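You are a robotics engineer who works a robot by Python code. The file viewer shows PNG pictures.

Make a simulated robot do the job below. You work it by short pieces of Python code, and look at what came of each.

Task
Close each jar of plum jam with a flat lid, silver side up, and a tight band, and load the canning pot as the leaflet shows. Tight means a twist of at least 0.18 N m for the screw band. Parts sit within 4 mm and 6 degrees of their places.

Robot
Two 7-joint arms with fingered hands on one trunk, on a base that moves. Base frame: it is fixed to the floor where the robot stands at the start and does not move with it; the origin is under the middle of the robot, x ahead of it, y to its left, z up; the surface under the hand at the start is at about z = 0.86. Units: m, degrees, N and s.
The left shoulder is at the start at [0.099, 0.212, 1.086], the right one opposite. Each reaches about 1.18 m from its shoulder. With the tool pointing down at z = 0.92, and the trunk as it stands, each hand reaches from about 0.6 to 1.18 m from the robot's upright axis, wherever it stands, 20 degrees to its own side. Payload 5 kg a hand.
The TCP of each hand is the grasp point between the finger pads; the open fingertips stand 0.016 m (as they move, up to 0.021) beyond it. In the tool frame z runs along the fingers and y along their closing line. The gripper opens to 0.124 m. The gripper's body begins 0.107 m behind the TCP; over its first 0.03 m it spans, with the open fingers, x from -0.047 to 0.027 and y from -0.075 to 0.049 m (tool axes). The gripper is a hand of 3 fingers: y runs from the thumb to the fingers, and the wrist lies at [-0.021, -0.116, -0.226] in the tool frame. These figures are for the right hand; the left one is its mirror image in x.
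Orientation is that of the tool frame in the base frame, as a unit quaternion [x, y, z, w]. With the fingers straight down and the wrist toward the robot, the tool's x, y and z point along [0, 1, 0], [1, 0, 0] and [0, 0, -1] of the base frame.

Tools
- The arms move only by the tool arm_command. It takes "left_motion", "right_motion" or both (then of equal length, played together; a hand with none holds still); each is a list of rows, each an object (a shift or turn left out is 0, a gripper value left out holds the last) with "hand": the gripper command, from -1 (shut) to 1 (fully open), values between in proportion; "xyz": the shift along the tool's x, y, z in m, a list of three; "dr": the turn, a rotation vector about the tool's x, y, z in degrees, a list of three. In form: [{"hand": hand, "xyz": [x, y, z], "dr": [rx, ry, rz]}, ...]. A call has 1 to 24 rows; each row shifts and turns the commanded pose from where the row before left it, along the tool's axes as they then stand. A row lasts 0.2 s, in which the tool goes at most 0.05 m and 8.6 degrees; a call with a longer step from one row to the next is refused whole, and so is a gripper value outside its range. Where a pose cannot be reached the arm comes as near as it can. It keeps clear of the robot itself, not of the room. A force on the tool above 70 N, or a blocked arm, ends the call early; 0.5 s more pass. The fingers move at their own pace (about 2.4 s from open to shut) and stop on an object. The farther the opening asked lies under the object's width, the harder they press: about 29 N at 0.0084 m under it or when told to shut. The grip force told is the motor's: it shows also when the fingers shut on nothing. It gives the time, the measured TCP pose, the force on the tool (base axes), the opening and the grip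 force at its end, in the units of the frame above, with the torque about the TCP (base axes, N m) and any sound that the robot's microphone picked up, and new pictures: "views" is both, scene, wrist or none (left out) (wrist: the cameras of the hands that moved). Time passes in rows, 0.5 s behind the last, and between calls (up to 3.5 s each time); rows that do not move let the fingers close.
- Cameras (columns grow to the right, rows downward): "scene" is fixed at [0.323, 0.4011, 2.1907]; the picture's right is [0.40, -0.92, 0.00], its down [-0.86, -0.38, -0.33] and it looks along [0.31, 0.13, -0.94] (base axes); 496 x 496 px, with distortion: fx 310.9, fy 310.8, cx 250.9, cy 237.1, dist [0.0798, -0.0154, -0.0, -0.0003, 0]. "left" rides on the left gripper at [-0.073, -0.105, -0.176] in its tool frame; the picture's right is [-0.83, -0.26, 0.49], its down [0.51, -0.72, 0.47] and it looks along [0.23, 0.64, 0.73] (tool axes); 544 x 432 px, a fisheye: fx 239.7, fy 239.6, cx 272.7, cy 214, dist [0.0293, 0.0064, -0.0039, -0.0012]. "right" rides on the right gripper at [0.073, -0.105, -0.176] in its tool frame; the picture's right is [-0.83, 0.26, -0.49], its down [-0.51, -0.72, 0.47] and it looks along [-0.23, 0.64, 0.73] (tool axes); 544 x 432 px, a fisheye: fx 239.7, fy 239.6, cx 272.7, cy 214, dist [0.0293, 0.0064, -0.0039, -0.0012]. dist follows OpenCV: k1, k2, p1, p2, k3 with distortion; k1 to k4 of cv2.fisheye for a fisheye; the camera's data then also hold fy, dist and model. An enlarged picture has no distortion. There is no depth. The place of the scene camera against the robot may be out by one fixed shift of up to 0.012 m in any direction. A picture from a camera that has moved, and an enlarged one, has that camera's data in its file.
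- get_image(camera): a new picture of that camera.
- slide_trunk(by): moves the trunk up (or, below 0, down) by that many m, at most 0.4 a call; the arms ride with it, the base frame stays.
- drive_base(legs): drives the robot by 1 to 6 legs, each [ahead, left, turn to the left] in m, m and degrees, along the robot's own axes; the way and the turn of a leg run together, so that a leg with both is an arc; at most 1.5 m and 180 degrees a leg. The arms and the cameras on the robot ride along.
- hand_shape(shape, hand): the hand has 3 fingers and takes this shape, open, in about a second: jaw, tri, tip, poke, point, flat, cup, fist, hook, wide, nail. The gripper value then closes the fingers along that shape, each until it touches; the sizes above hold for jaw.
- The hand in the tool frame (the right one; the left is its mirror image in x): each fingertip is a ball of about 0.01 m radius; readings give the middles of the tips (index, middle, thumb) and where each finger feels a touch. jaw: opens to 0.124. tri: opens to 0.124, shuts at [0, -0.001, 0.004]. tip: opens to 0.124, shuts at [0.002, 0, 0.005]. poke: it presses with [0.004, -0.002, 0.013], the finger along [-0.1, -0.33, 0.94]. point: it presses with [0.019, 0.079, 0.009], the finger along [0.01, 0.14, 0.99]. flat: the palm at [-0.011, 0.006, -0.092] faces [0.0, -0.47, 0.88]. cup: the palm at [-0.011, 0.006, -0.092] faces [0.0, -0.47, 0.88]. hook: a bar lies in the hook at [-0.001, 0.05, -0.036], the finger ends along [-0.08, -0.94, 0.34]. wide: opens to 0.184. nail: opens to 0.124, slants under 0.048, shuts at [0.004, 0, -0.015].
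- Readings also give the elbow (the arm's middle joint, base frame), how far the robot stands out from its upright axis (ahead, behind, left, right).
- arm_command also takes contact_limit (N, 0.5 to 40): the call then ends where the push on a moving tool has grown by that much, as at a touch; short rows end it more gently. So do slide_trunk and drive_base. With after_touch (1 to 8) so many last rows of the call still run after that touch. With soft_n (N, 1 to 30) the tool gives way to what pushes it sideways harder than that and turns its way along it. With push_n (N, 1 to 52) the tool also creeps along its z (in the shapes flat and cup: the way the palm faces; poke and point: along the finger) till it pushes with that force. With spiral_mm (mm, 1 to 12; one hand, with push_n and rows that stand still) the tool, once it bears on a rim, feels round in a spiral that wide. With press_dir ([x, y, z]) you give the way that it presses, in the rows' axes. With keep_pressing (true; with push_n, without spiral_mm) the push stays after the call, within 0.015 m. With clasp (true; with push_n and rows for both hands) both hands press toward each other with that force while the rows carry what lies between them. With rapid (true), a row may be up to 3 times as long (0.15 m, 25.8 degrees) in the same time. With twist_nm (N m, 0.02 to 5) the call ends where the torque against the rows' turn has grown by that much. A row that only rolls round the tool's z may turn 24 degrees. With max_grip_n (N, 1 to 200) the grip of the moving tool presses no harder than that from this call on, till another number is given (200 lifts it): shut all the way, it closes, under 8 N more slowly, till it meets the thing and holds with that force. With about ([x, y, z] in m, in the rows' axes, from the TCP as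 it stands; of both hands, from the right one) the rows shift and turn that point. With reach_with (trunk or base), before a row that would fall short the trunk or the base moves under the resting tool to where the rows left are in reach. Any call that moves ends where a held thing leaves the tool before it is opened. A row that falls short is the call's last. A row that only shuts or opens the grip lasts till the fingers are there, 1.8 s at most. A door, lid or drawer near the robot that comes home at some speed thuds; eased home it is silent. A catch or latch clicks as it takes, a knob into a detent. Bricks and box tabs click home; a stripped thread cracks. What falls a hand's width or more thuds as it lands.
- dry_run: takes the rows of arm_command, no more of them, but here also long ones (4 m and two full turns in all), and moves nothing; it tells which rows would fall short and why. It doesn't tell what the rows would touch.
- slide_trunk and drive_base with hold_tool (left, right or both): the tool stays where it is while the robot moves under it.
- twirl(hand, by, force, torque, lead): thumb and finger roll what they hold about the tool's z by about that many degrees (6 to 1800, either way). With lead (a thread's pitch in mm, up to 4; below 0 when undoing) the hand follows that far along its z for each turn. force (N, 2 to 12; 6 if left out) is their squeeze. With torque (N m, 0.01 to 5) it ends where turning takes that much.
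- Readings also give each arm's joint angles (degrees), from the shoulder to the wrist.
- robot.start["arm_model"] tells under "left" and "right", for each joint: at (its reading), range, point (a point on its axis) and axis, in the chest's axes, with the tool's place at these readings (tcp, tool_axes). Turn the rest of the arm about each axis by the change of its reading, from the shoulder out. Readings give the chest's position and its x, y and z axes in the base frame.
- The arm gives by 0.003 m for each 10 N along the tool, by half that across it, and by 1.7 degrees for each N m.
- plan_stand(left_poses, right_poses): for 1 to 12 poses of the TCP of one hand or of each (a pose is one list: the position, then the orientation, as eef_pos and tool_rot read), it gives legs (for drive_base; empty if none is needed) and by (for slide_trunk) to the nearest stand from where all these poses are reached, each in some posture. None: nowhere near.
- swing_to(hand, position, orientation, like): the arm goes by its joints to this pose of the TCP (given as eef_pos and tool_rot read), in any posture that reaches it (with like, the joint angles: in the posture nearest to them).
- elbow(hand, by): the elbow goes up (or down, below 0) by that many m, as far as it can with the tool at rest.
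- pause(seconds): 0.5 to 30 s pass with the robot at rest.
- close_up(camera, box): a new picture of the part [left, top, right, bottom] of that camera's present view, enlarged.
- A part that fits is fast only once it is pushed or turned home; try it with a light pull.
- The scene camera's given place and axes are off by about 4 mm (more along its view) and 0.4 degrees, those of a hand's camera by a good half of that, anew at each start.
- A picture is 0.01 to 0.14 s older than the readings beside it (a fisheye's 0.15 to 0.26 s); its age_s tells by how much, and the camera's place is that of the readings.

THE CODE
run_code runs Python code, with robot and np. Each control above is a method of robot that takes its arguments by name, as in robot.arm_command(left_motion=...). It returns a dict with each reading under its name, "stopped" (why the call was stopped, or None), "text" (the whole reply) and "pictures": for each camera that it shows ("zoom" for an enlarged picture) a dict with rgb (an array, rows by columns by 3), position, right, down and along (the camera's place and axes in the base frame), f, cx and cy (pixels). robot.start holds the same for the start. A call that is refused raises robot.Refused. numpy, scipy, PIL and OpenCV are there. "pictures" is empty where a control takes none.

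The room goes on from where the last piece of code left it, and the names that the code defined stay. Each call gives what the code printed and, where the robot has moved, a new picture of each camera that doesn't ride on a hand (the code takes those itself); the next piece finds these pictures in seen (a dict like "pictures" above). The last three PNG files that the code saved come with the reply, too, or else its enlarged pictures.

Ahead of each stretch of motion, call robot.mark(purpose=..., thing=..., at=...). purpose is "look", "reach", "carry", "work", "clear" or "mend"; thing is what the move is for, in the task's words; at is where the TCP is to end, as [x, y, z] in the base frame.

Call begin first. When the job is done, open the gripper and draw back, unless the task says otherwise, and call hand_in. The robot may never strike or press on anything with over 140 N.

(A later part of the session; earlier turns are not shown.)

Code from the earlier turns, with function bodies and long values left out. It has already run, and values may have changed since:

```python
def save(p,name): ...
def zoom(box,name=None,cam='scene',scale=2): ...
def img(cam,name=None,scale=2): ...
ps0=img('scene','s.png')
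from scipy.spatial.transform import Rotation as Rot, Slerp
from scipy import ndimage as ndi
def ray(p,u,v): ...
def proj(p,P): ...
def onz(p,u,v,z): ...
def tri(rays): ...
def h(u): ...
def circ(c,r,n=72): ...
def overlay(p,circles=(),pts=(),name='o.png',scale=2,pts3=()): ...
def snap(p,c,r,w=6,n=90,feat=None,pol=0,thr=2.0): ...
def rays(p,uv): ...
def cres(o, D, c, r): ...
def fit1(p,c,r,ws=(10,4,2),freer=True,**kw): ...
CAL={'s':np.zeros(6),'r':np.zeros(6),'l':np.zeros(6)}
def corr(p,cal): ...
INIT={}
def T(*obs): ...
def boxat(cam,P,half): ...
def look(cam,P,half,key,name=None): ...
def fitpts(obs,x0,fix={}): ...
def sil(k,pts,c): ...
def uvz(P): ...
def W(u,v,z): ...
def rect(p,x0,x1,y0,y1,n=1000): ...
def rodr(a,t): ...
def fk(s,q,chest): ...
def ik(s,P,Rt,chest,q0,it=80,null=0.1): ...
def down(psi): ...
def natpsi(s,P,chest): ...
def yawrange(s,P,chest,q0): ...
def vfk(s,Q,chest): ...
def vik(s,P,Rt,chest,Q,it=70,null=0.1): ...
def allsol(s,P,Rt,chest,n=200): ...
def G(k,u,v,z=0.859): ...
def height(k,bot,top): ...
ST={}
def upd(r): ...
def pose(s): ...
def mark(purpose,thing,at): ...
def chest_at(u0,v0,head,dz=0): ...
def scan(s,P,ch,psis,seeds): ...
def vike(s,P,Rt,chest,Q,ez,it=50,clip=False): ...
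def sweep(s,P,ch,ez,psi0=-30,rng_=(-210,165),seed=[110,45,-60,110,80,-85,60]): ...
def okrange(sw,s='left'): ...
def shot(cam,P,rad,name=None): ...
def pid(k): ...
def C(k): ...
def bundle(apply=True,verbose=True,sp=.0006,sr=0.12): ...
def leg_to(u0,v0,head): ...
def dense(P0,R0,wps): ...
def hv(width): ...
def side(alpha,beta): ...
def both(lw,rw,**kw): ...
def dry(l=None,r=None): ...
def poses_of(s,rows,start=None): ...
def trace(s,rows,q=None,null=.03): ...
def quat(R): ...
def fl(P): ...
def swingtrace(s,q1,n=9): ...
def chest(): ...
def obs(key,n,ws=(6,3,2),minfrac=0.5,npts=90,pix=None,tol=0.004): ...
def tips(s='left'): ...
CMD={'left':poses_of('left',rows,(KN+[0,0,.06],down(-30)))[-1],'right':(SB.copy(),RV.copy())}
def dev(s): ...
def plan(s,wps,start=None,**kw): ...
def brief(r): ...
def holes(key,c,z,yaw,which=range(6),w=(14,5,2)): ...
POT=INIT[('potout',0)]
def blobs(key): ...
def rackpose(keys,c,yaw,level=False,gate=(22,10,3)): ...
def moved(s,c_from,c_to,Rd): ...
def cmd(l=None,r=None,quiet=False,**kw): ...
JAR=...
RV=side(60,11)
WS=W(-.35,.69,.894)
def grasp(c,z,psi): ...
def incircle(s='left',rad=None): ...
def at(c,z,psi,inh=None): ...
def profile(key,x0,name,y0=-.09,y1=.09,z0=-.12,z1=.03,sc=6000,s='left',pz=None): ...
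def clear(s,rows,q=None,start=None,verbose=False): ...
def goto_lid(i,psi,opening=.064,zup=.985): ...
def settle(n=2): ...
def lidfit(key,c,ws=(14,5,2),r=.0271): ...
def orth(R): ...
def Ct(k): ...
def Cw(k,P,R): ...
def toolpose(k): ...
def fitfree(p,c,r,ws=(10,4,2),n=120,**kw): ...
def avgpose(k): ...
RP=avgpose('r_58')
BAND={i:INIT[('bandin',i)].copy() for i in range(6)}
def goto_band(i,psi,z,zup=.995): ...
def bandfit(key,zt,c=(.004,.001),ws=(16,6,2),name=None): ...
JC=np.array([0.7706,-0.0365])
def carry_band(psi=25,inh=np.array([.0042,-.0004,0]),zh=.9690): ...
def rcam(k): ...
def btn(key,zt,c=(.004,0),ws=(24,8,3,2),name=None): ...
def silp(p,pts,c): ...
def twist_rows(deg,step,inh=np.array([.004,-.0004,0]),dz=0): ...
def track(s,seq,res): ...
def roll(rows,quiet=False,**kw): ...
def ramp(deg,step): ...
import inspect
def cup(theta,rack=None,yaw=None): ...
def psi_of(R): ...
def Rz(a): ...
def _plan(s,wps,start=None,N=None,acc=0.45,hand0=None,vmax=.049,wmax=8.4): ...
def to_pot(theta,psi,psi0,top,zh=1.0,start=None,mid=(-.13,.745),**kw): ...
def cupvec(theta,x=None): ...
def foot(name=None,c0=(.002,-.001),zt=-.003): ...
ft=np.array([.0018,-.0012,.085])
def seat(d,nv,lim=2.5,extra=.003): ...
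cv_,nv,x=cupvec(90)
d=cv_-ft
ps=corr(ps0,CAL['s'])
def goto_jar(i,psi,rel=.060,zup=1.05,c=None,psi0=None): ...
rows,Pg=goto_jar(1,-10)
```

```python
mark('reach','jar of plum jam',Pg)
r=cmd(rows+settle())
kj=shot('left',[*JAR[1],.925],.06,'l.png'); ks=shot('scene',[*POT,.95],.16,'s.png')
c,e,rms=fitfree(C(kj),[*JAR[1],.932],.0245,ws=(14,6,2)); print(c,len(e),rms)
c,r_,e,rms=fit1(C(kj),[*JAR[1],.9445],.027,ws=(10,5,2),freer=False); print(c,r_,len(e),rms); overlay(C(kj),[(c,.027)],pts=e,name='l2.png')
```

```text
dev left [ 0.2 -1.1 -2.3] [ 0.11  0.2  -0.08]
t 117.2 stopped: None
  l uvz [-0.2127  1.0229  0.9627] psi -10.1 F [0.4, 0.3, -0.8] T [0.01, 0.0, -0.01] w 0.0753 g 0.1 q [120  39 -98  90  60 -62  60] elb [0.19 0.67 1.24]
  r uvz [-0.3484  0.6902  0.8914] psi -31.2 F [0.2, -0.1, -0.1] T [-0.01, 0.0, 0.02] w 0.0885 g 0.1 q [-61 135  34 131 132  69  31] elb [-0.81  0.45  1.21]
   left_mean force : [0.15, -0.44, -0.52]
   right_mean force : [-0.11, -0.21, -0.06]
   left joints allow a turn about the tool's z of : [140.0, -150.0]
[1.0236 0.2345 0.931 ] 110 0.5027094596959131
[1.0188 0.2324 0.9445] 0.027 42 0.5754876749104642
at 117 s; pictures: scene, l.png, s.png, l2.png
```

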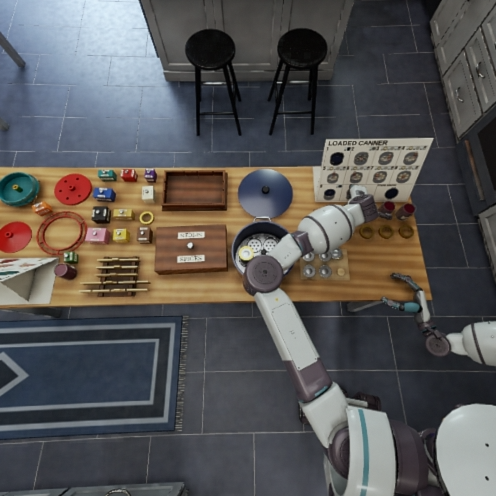

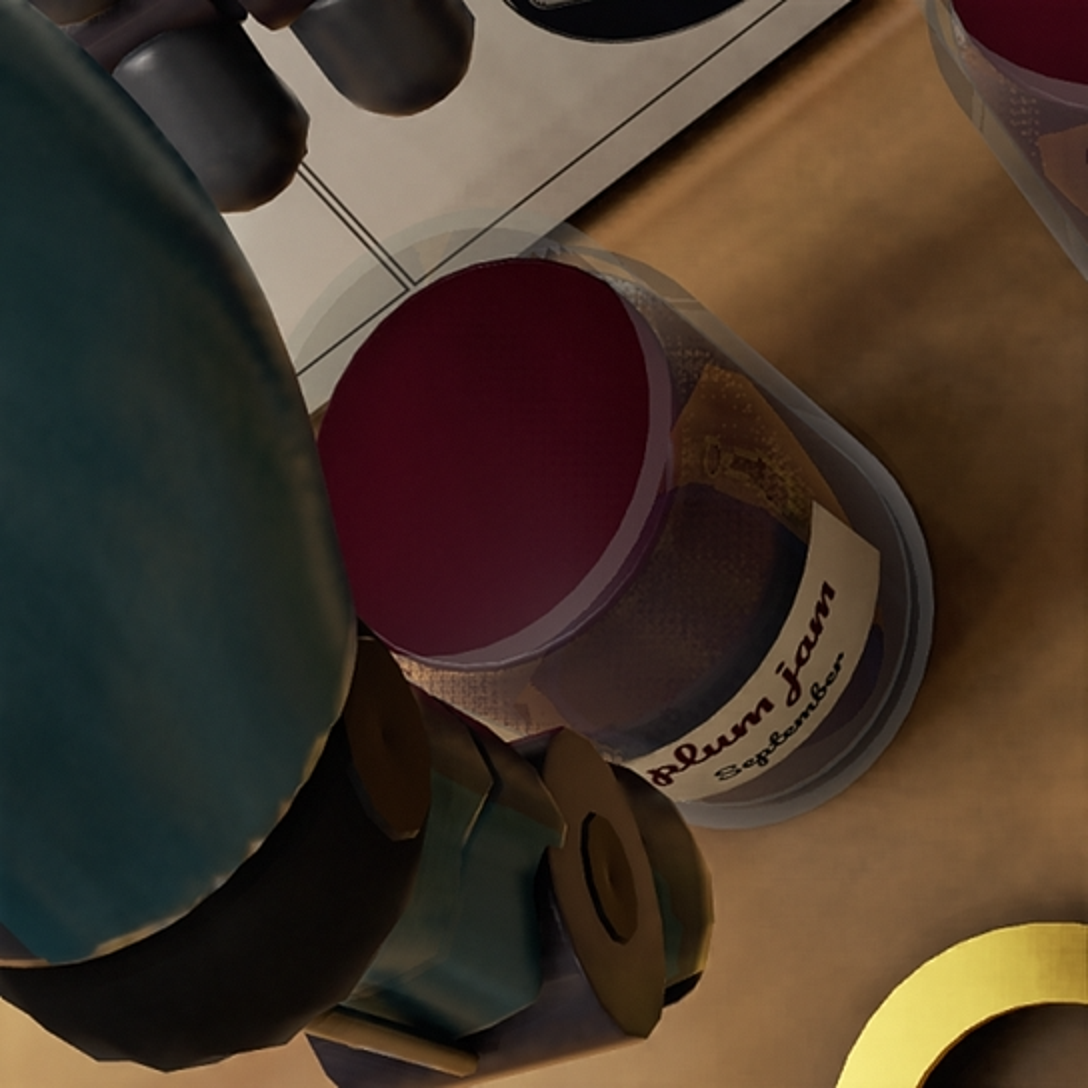

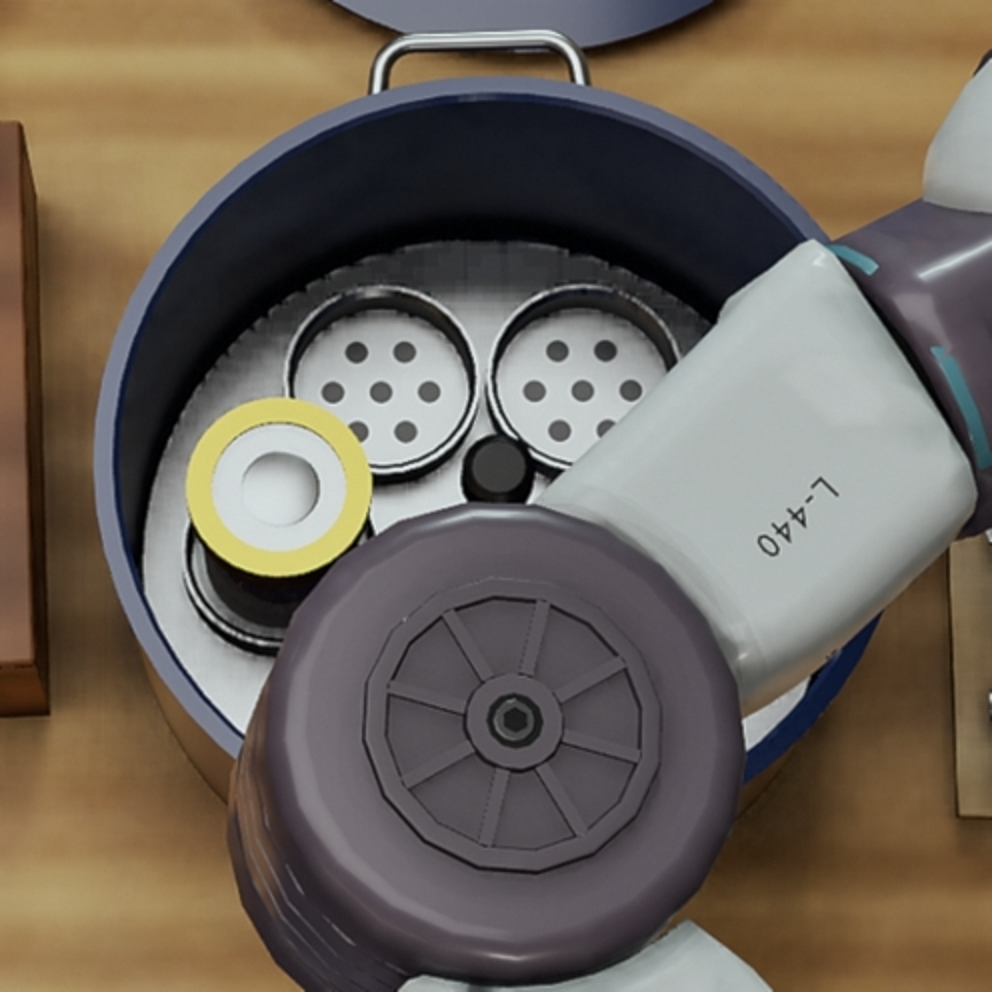

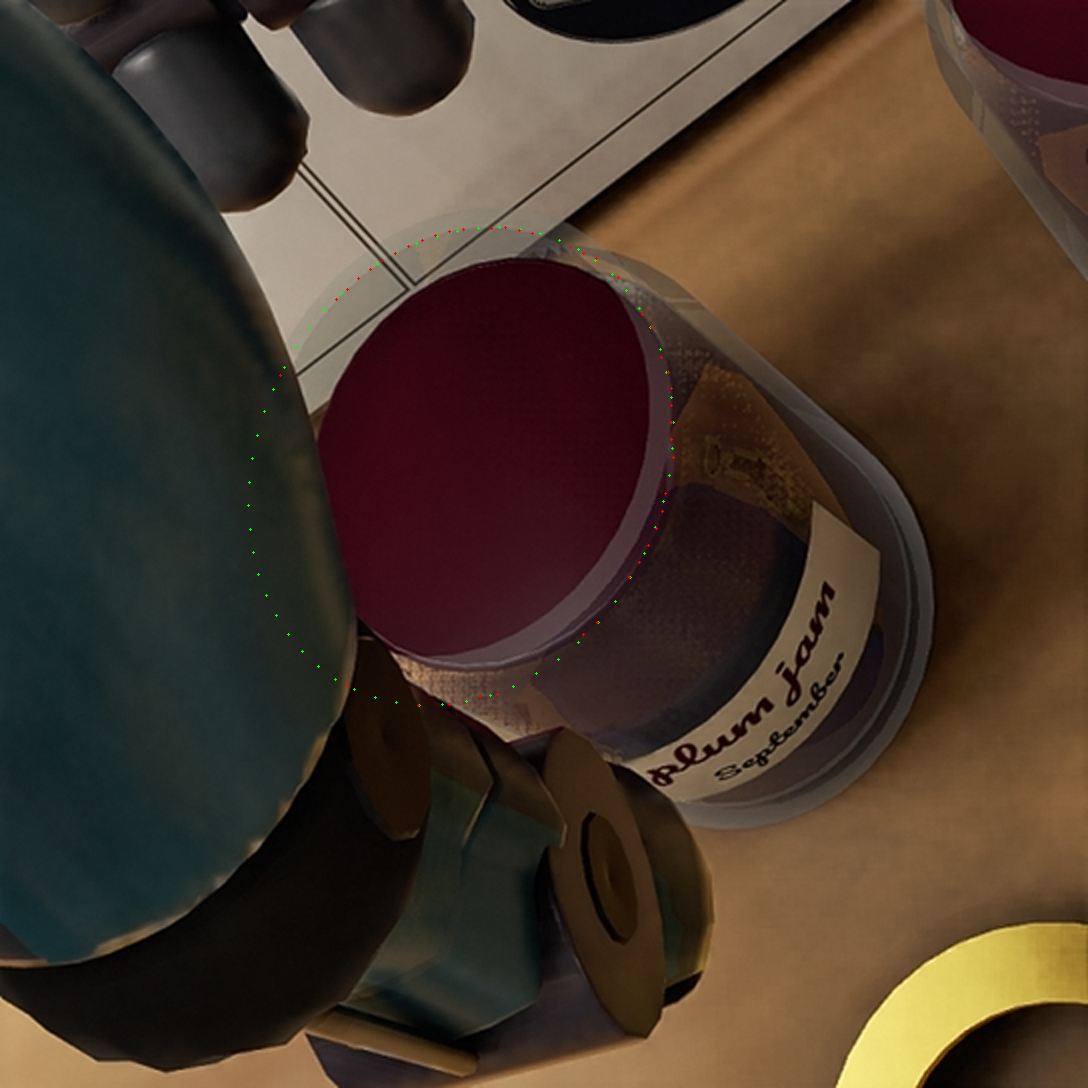

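```python
def jarfit(k,c0,p=None,z0=.86,name=None,rng=.005):
    """grid search of the edge strength on the foot, rim and inner rim circles"""
    p=p or C(k); im=ndi.gaussian_filter(p['rgb'].astype(float),(.7,.7,0)); G=np.sqrt(sum(ndi.sobel(im[...,c],a)**2 for c in range(3) for a in (0,1)))/8; G=np.minimum(G,3)
    o=np.array(p['position']); t=np.linspace(0,2*np.pi,160,endpoint=False); cs=np.c_[np.cos(t),np.sin(t),0*t]
    near=cs[:,:2]@((o[:2]-c0)/np.linalg.norm(o[:2]-c0))>-.1
    M=np.vstack([cs[near]*.0295+[0,0,z0+.001],cs*.027+[0,0,z0+.0845]])
    def sc(c):
        q=proj(p,M+[c[0],c[1],0]); return ndi.map_coordinates(G,[q[:,1],q[:,0]],order=1).mean()
    c=np.array(c0,float)
    for R_,st in ((rng,.0004),(.0005,.0001)):
        gr=np.arange(-R_,R_+1e-9,st); S=np.array([[sc(c+[a,b]) for b in gr] for a in gr]); i,j=np.unravel_index(S.argmax(),S.shape); c=c+[gr[i],gr[j]]
    if name: overlay(p,[(np.r_[c,z0+.001],.0295),(np.r_[c,z0+.0845],.027)],name=name)
    return c,S.max()
c,s_=jarfit(kj,JAR[1]+[.002,0],name='l2.png'); P,R=toolpose(kj); print(c,s_,'in tool',(R.T@(np.r_[c,P[2]]-P)*1000).round(1))
```

```text
[1.0215 0.2323] 2.593688268613954 in tool [4.9 4.5 0. ]
at 117 s; pictures: l2.png
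```

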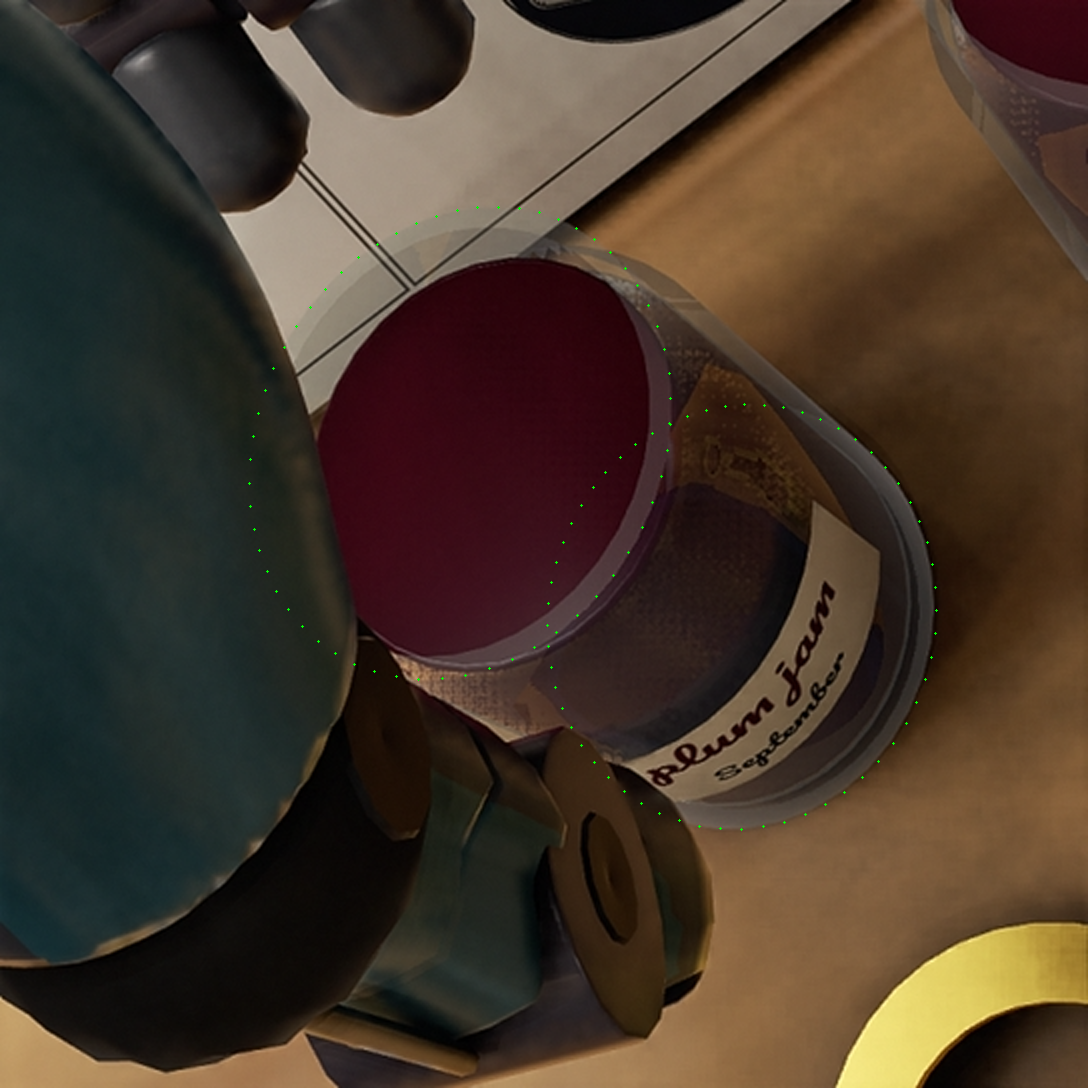

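```python
def grip_jar(c,k):
    P,R=toolpose(k); d=np.r_[c,.940]-(P+R@np.array([.0037,0.0003,0])); d[2]=.940-pose('left')[0][2]
    P0,R0=CMD['left']; rows=plan('left',[(P0+[d[0],d[1],d[2]*.45],R0,{'r':.004,'v':.012}),(P0+d,R0,{'v':.012})])
    return cmd(rows+[{'hand':-1}])
r=grip_jar(c,kj)
kj=shot('left',[*JAR[1],.91],.06); c,s_=jarfit(kj,c,name='l2.png'); P,R=toolpose(kj); inh=R.T@(np.r_[c,P[2]]-P); print(c,s_,'in tool',(inh*1000).round(1))
print(WS,uvz(WS),RV.round(3))
```

```text
dev left [ 0.8 -2.  -1.7] [ 0.11  0.2  -0.08]
t 119.9 stopped: None
  l uvz [-0.2116  1.0264  0.9406] psi -10.1 F [-0.6, -0.1, 0.6] T [0.04, -0.08, -0.03] w 0.0463 g 29.6 q [118  39 -98  89  58 -60  60] elb [0.19 0.67 1.23]
  r uvz [-0.3483  0.6901  0.8915] psi -31.2 F [0.4, -0.3, 0.1] T [0.04, -0.02, 0.0] w 0.0885 g 0.0 q [-61 135  34 131 132  69  31] elb [-0.81  0.45  1.21]
   left_touch : [[-0.0071, 0.0252, 0.0062], [0.0132, 0.0259, 0.006], [0.002, -0.0274, 0.0045]]
   left joints allow a turn about the tool's z of : [140.0, -150.0]
[1.0223 0.2317] 2.3297028807812175 in tool [ 4.1 -1.4  0. ]
[ 0.7729 -0.035   0.894 ] [-0.35   0.69   0.894] [[ 0.019  0.995  0.097]
 [ 0.19  -0.099  0.977]
 [ 0.982  0.    -0.191]]
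at 120 s; pictures: scene, l2.png
```

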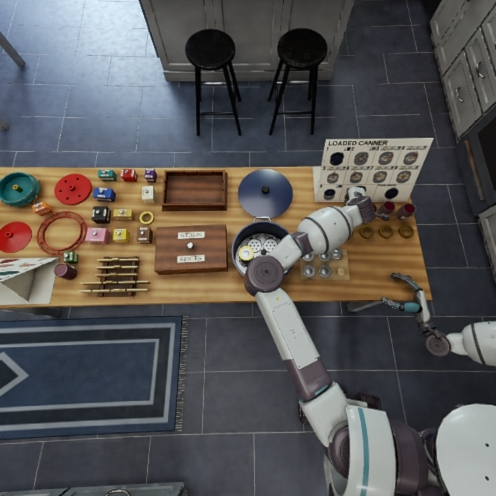

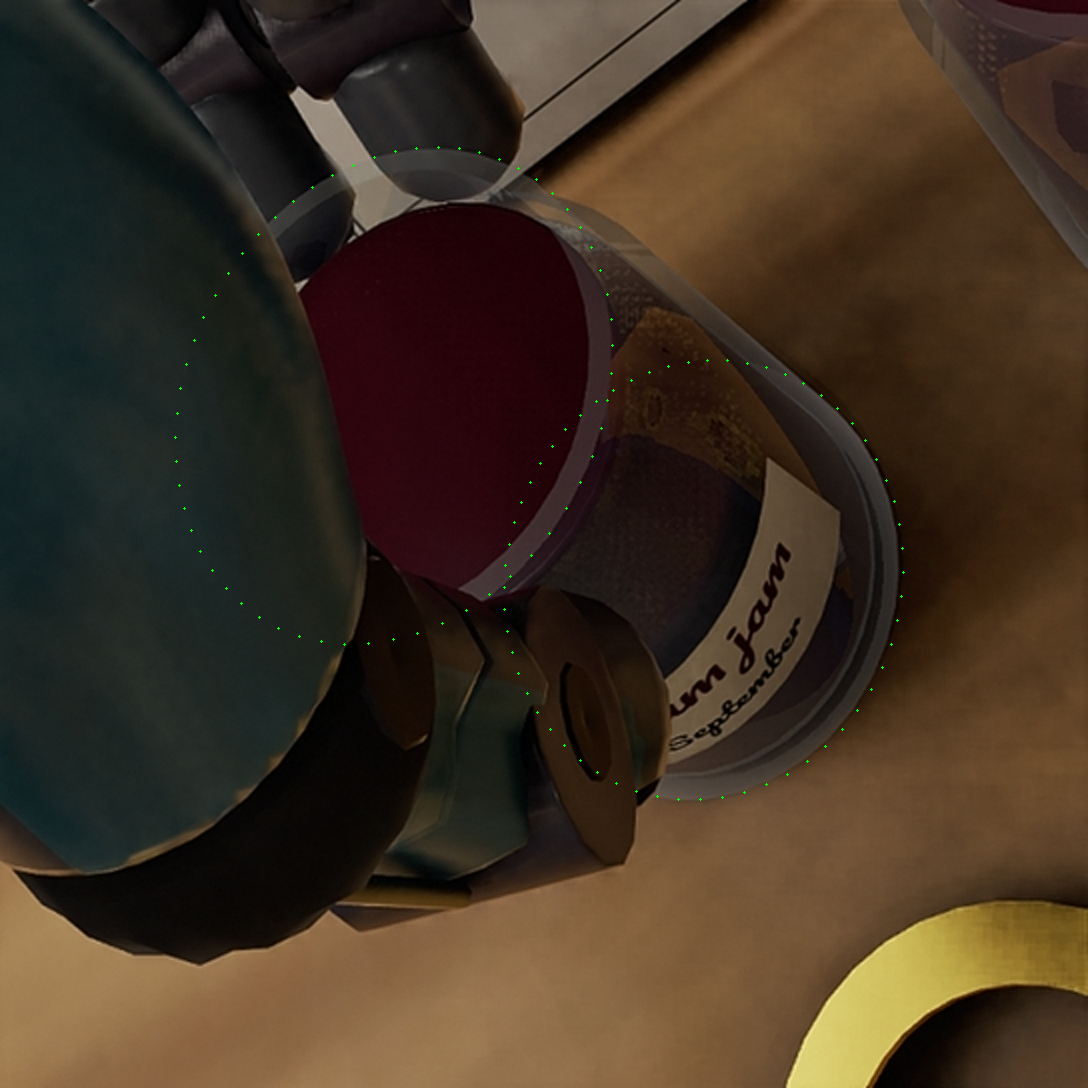

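```python
def sync(s='left',gain=.5):
    P,R=pose(s); P0,R0=CMD[s]; CMD[s]=(P0+gain*(P-P0),Rot.from_rotvec(gain*Rot.from_matrix(R@R0.T).as_rotvec()).as_matrix()@R0)
def to_vice(inh,psi=-35,zup=1.04,tgt=np.array([.7703,-.0358]),dz=0.0003):
    P0,R0=CMD['left']; Rv=Rz(psi-psi_of(R0))@R0; Pv=np.r_[tgt,P0[2]+dz]-Rv@np.r_[inh[:2],0]
    lw=[(np.r_[P0[:2],zup-.01],R0,{'r':.05,'v':.035}),(np.r_[Pv[:2],zup],Rv,{'r':.03}),(Pv+[0,0,.015],Rv,{'v':.03}),(Pv,Rv,{'v':.007})]
    L=plan('left',lw,acc=.35); Rr=plan('right',[(WS,RV,{})],N=6); return L,Rr+settle(len(L)-len(Rr)),Pv
sync('left',.7)
L,Rr,Pv=to_vice(inh); print(len(L)); clear('left',L)
for P,R in poses_of('left',L,CMD['left']): print(uvz(P).round(3),round(psi_of(R)),end=' | ')
mark('carry','jar of plum jam to the right hand that holds it for closing',Pv)
r=cmd(L+settle(),Rr+settle())
kj=shot('left',[*JC,.91],.075); c,s_=jarfit(kj,JC,name='l2.png'); print(c,s_); img('right','r.png')
```

```text
16
16 rows: pot clearance 0.124, joint margin 14, err 0.000, end q [112  36 -93 130  47 -76  74] elb [0.17 0.67 1.19]
[-0.212  1.027  0.955] -10 | [-0.212  1.027  0.986] -10 | [-0.217  1.016  1.017] -11 | [-0.232  0.98   1.031] -14 | [-0.25   0.935  1.033] -17 | [-0.269  0.89   1.034] -20 | [-0.287  0.845  1.035] -23 | [-0.306  0.801  1.037] -27 | [-0.325  0.756  1.038] -30 | [-0.343  0.713  1.039] -33 | [-0.353  0.688  1.024] -35 | [-0.354  0.686  0.994] -35 | [-0.354  0.686  0.967] -35 | [-0.354  0.686  0.955] -35 | [-0.354  0.686  0.948] -35 | [-0.354  0.686  0.941] -35 |  dev left [-1.4  0.3 -0.6] [-0.2   0.01  0.15]
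 dev right [-1.1 -2.1  1.8] [-0.28  0.07 -0.15]
t 123.8 stopped: None
  l uvz [-0.3552  0.6864  0.9408] psi -34.9 F [1.1, -0.5, -0.6] T [0.0, 0.0, 0.02] w 0.0431 g 29.2 q [ 118   35 -100  130   47  -72   78] elb [0.16 0.68 1.23]
  r uvz [-0.3511  0.6879  0.8958] psi -30.2 F [0.3, -0.3, -0.7] T [-0.01, -0.01, 0.0] w 0.0885 g 0.0 q [-61 134  34 130 131  68  33] elb [-0.81  0.45  1.22]
   left_mean force : [0.07, -0.44, -1.86]
   left_touch : [[-0.0073, 0.0251, 0.0063], [0.013, 0.0257, 0.0066], [0.0006, -0.0272, 0.0043]]
   right_mean force : [0.03, -0.4, -0.44]
   left joints allow a turn about the tool's z of : [240.0, -100.0]
   right joints allow a turn about the tool's z of : [160.0, -360.0]
[ 0.7722 -0.0354] 2.1525485305891663
at 124 s; pictures: scene, l2.png, r.png
```

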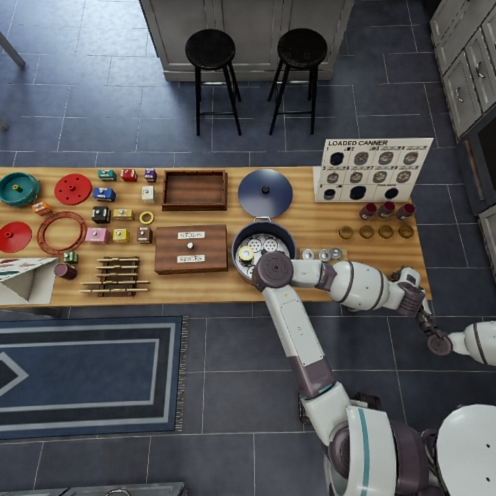

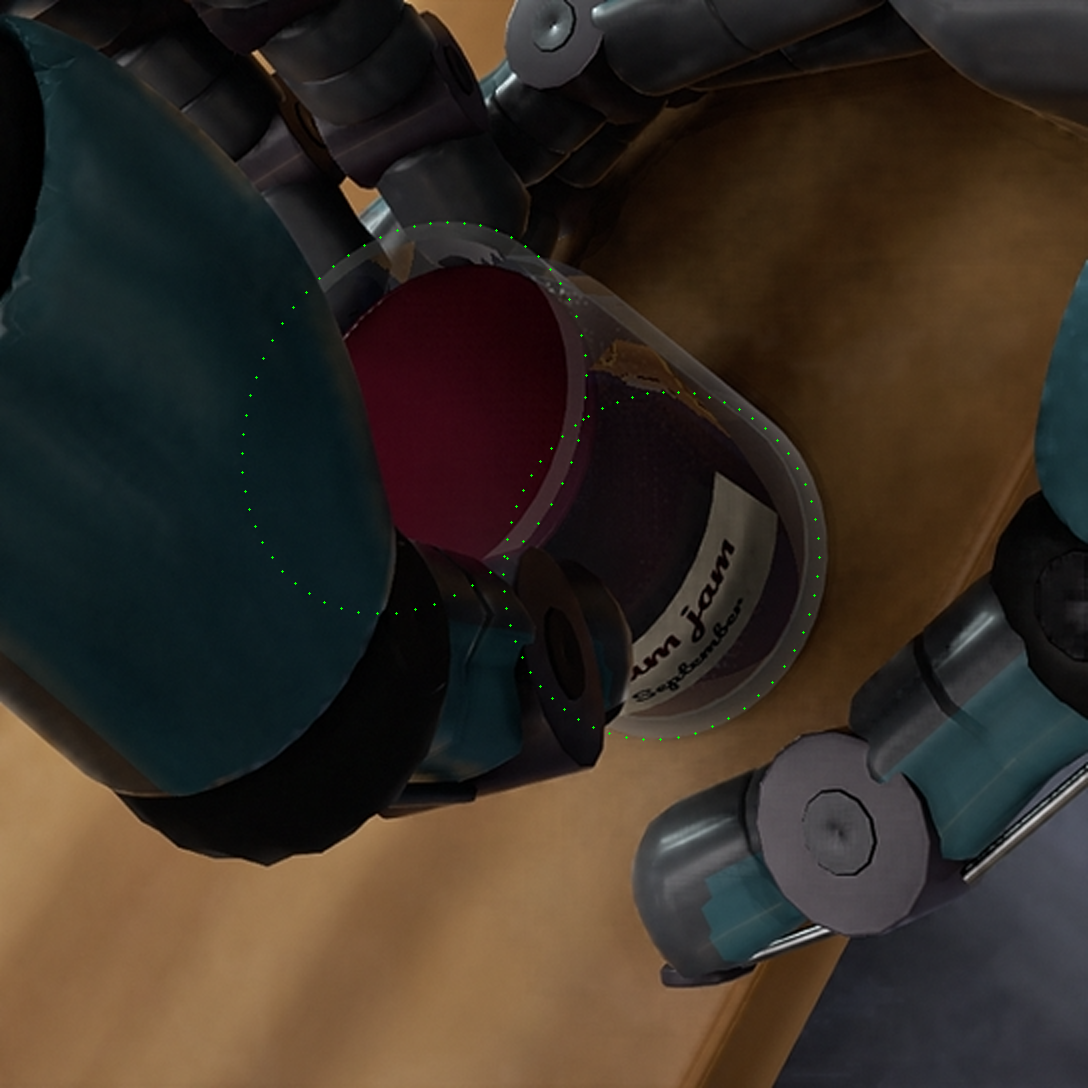

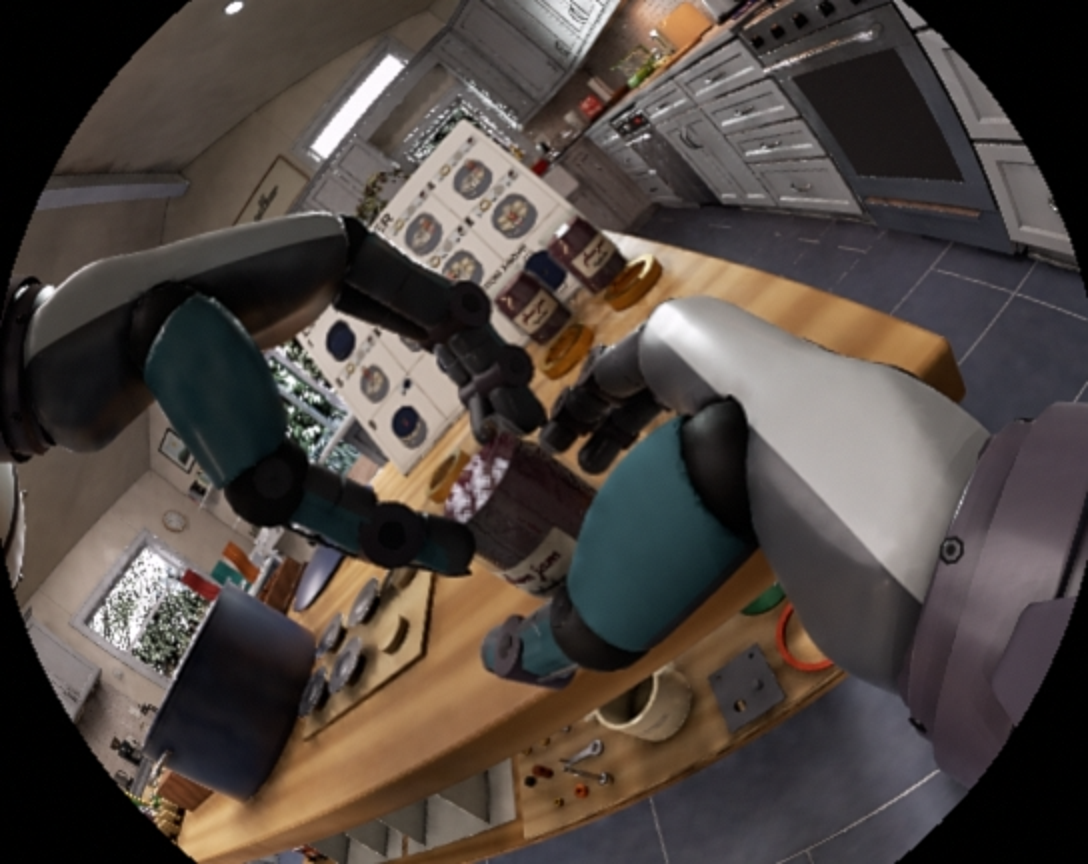

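```python
mark('clear','jar of plum jam, now held by the right hand',CMD['left'][0])
r=cmd([{'hand':hv(.076)}],[{'hand':-1}])
kj=shot('left',[*JC,.91],.075); c,s_=jarfit(kj,JC,name='l2.png'); print(c,s_)
kr=shot('right',[*JC,.925],.06,'r.png'); print(RP[0],pose('right')[0],toolpose(kr)[0])
def goto_lid(i,psi,opening=.060,zup=.985,c=None,zh=.900):
    P0,R0=CMD['left']; Pg,Rg=at(INIT[('lid',i)] if c is None else c,zh,psi)
    return plan('left',[(np.r_[P0[:2],zup],R0,{'r':.022}),(np.r_[Pg[:2],zup-.015],Rg,{'r':.06,'hand':hv(opening)}),(Pg,Rg,{'v':.03})]),Pg
rows,Pg=goto_lid(4,-57); clear('left',rows)
for (P,R),r_ in zip(poses_of('left',rows,CMD['left']),rows): print(uvz(P).round(3),round(psi_of(R)),round(r_.get('hand',9),2),end=' | ')
```

```text
dev left [-1.   0.8 -0.1] [-0.2   0.01  0.15]
 dev right [-0.9 -2.   2. ] [-0.28  0.07 -0.15]
t 126.2 stopped: None
  l uvz [-0.3548  0.6869  0.9413] psi -34.9 F [0.2, 0.5, -0.5] T [0.01, 0.01, 0.02] w 0.0768 g 0.0 q [ 118   35 -100  130   47  -72   78] elb [0.16 0.68 1.23]
  r uvz [-0.3509  0.688   0.896 ] psi -30.2 F [0.7, 0.3, 0.5] T [-0.01, -0.01, -0.02] w 0.0492 g 29.2 q [-61 134  34 130 131  68  32] elb [-0.81  0.45  1.22]
   left_mean force : [-0.03, -0.41, 0.03]
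   right_mean force : [0.36, 0.34, 0.11]
   right_touch : [[0.0078, 0.0269, 0.0034], [-0.0159, 0.0265, 0.0039], [0.0005, -0.0308, 0.0019]]
   left joints allow a turn about the tool's z of : [240.0, -100.0]
   right joints allow a turn about the tool's z of : [160.0, -360.0]
[ 0.7693 -0.0385] 2.1628003109174707
[ 0.7703 -0.0354  0.8933] [ 0.7714 -0.0367  0.896 ] [ 0.772  -0.0367  0.896 ]
10 rows: pot clearance 0.080, joint margin 12, err 0.000, end q [110  71 -97 124  74 -43  10] elb [0.39 0.49 1.21]
[-0.354  0.686  0.957] -35 9 | [-0.339  0.69   0.984] -36 9 | [-0.294  0.703  0.982] -40 -0.03 | [-0.249  0.715  0.979] -44 -0.03 | [-0.205  0.727  0.976] -48 -0.03 | [-0.16   0.74   0.974] -52 -0.03 | [-0.12   0.751  0.963] -55 -0.03 | [-0.102  0.756  0.941] -57 -0.03 | [-0.097  0.757  0.914] -57 -0.03 | [-0.097  0.757  0.9  ] -57 -0.03 |
at 126 s; pictures: scene, l2.png, r.png
```

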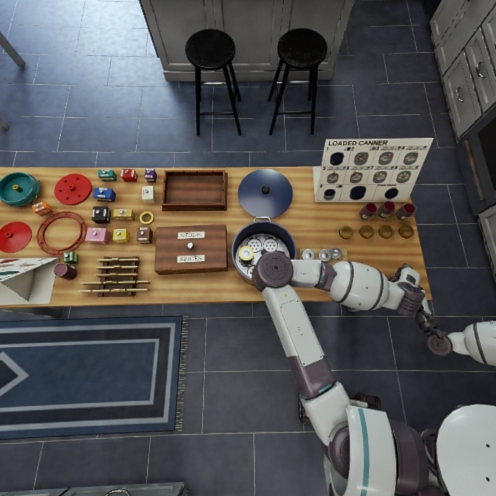

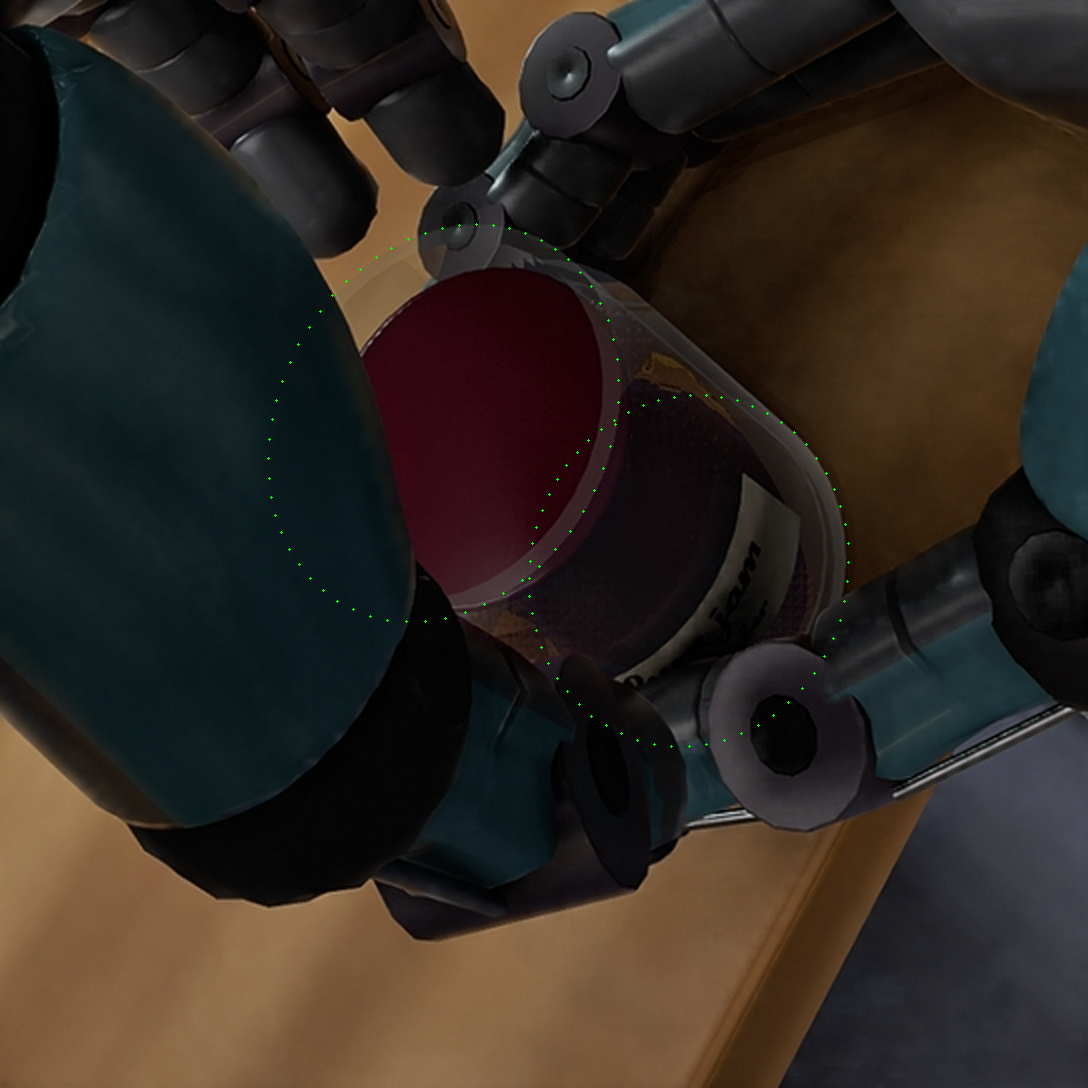

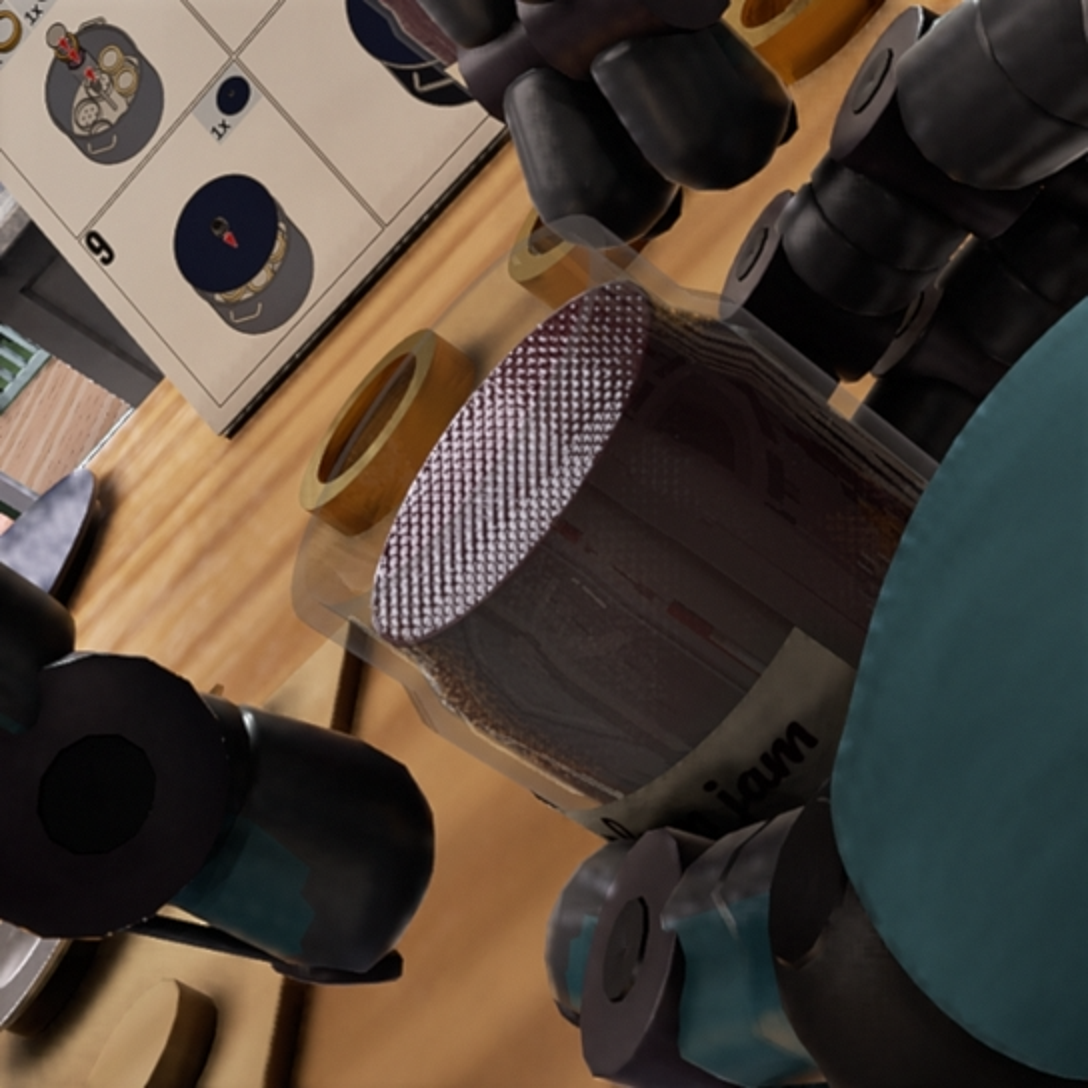

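```python
RP=avgpose(kr); sync('right',.7)
p=rcam(kr)
for rj in (.0235,.0245,.0255):
    c,e,rms=fitfree(p,[.7693,-.0375,.932],rj,ws=(14,6,2)); print(rj,c,len(e),rms)
overlay(p,[(c,rj),(np.r_[c[:2],.9445],.027)],pts=e,name='r.png')
mark('reach','flat lid',Pg-[0,0,.016])
r=cmd(rows+settle())
kl=shot('left',[*INIT[('lid',4)],.876],.05); cc=lidfit(kl,[*INIT[('lid',4)],.8768])
```

```text
0.0235 [ 0.7769 -0.0275  0.9303] 100 0.6546515687057778
0.0245 [ 0.7723 -0.0347  0.9306] 72 0.6440201058231803
0.0255 [ 0.7747 -0.0311  0.9278] 79 0.6057397133708738
 dev left [-0.6  0.5 -1.1] [-0.37 -0.32 -0.17]
t 128.7 stopped: None
  l uvz [-0.0975  0.7576  0.8989] psi -57.2 F [0.0, -0.2, -0.3] T [-0.02, 0.03, 0.01] w 0.0594 g 0.0 q [ 119   70 -106  124   74  -40   12] elb [0.39 0.5  1.22]
  r uvz [-0.351   0.6877  0.896 ] psi -30.3 F [-0.7, 0.7, 1.3] T [-0.05, 0.0, -0.01] w 0.0481 g 28.8 q [-60 134  34 131 131  67  32] elb [-0.81  0.45  1.21]
   left_mean force : [0.51, -0.42, -0.47]
   right_mean force : [-0.09, 0.47, 1.66]
   right_touch : [[0.0077, 0.026, 0.0027], [-0.0158, 0.0269, 0.004], [0.0005, -0.0312, 0.0023]]
   left joints allow a turn about the tool's z of : [190.0, -140.0]
l_90 lid [0.7349 0.2267 0.8768] 39 0.43 in hand [ 5.5  1.4 22.1]
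at 129 s; pictures: scene, r.png, l.png
```

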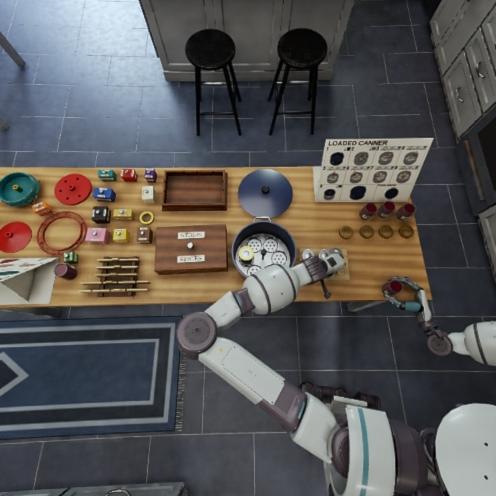

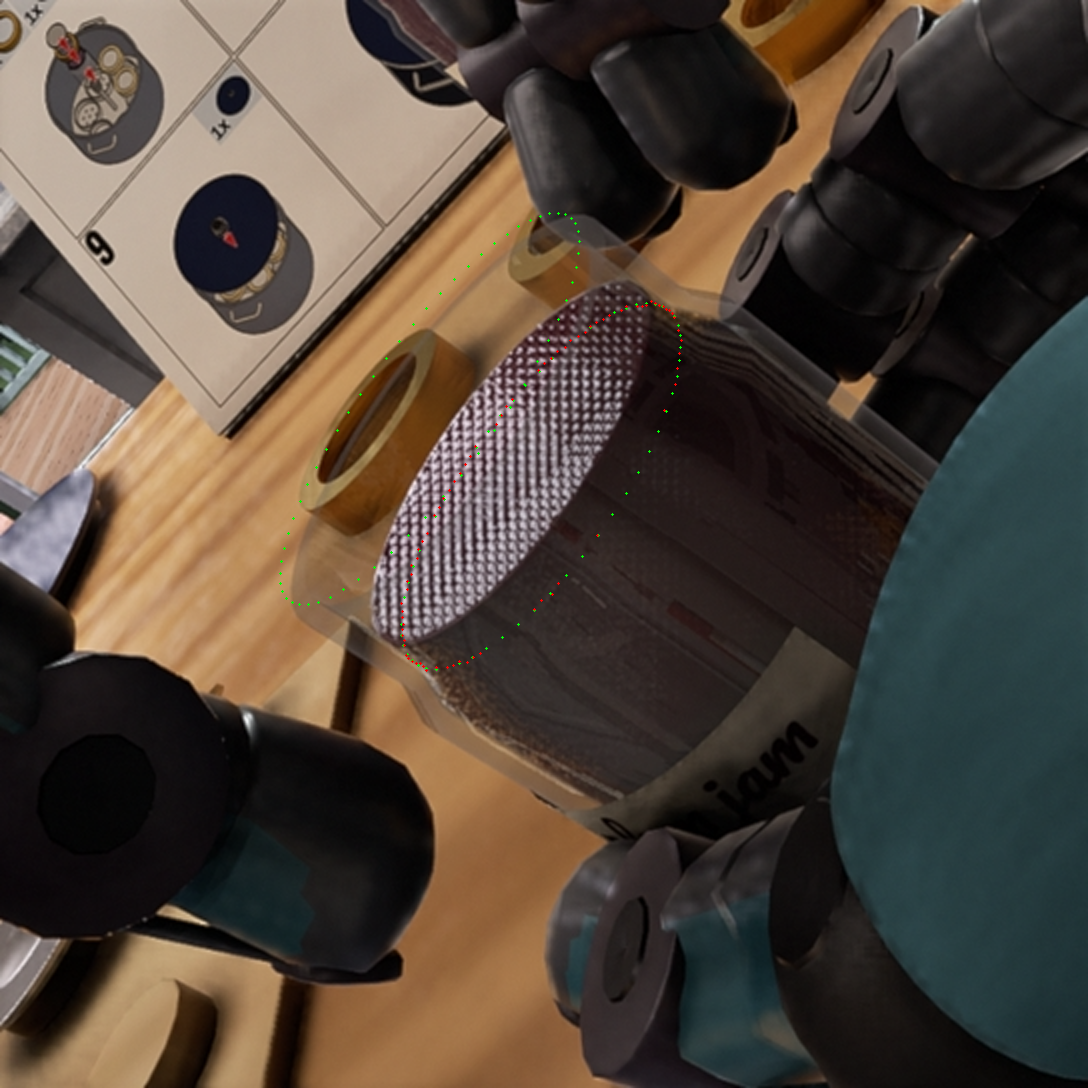

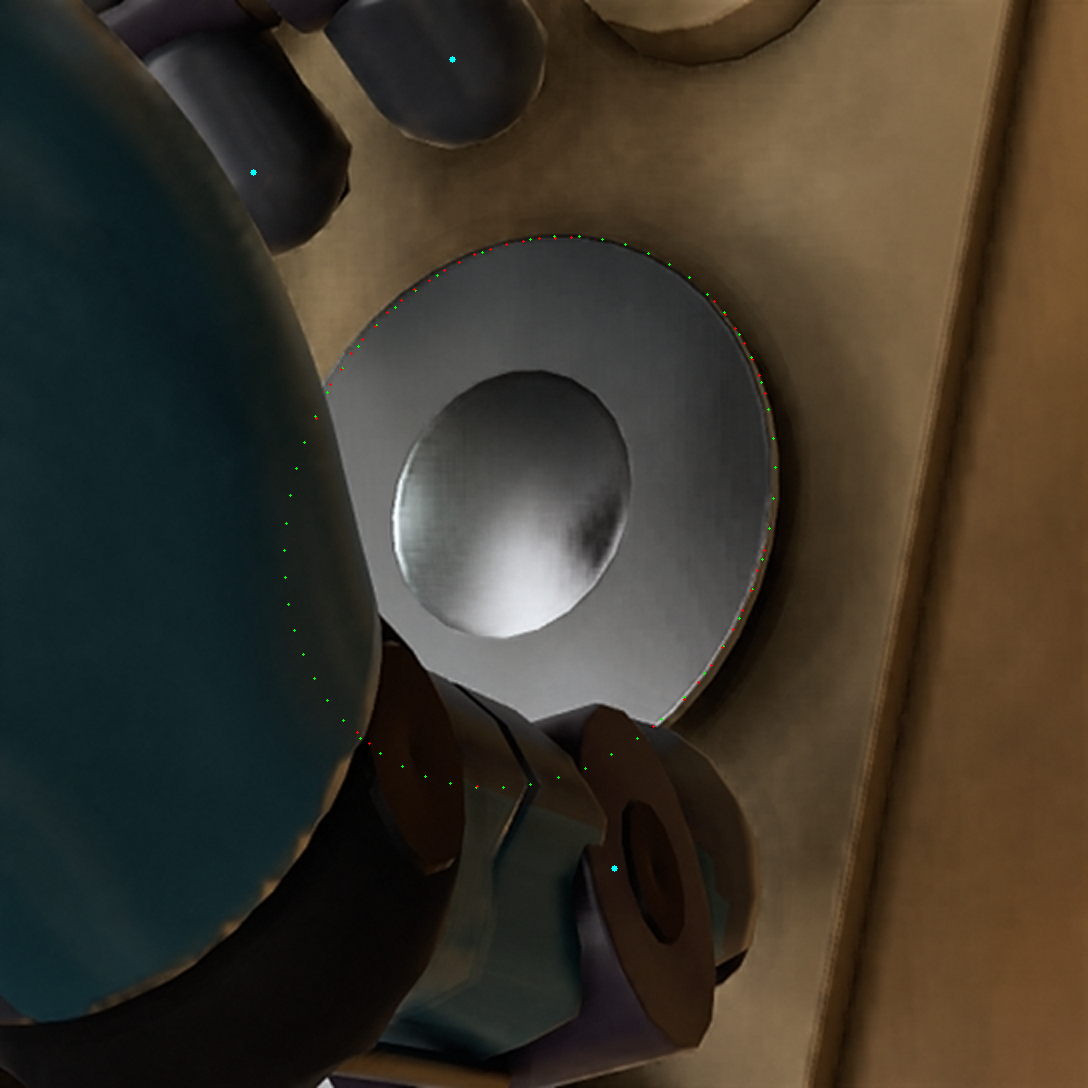

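```python
def lid_tool(k,c0,name=None,ws=(14,5,2)):
    p=Ct(k); c,r_,e,rms=fit1(p,c0,.0271,ws=ws,freer=False,n=120); cf,ef,rf=fitfree(p,c,.0271,ws=(3,2))
    b,_,eb,rb=fit1(p,c,.0131,ws=(10,4,2),freer=False,n=120); bf,ebf,rbf=fitfree(p,b,.0131,ws=(3,2))
    print('rim',(c*1000).round(1),len(e),round(rms,2),'free',(cf*1000).round(1),'| button',(b*1000).round(1),len(eb),round(rb,2),'free',(bf*1000).round(1))
    if name: overlay(p,[(c,.0271),(b,.0131)],pts=np.vstack([e,eb]),pts3=ST['left_fingertips'],name=name)
    return c,b
P,R=avgpose(kl); print(P,R[:,2])
c,b=lid_tool(kl,[.0048,0,P[2]-.8794],'l.png')
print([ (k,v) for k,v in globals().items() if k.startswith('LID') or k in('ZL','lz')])
```

```text
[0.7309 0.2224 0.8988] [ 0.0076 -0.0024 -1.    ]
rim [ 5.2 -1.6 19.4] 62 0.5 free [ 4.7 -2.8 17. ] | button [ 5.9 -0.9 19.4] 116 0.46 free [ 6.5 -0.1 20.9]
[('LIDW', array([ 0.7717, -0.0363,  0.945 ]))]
at 129 s; pictures: l.png
```

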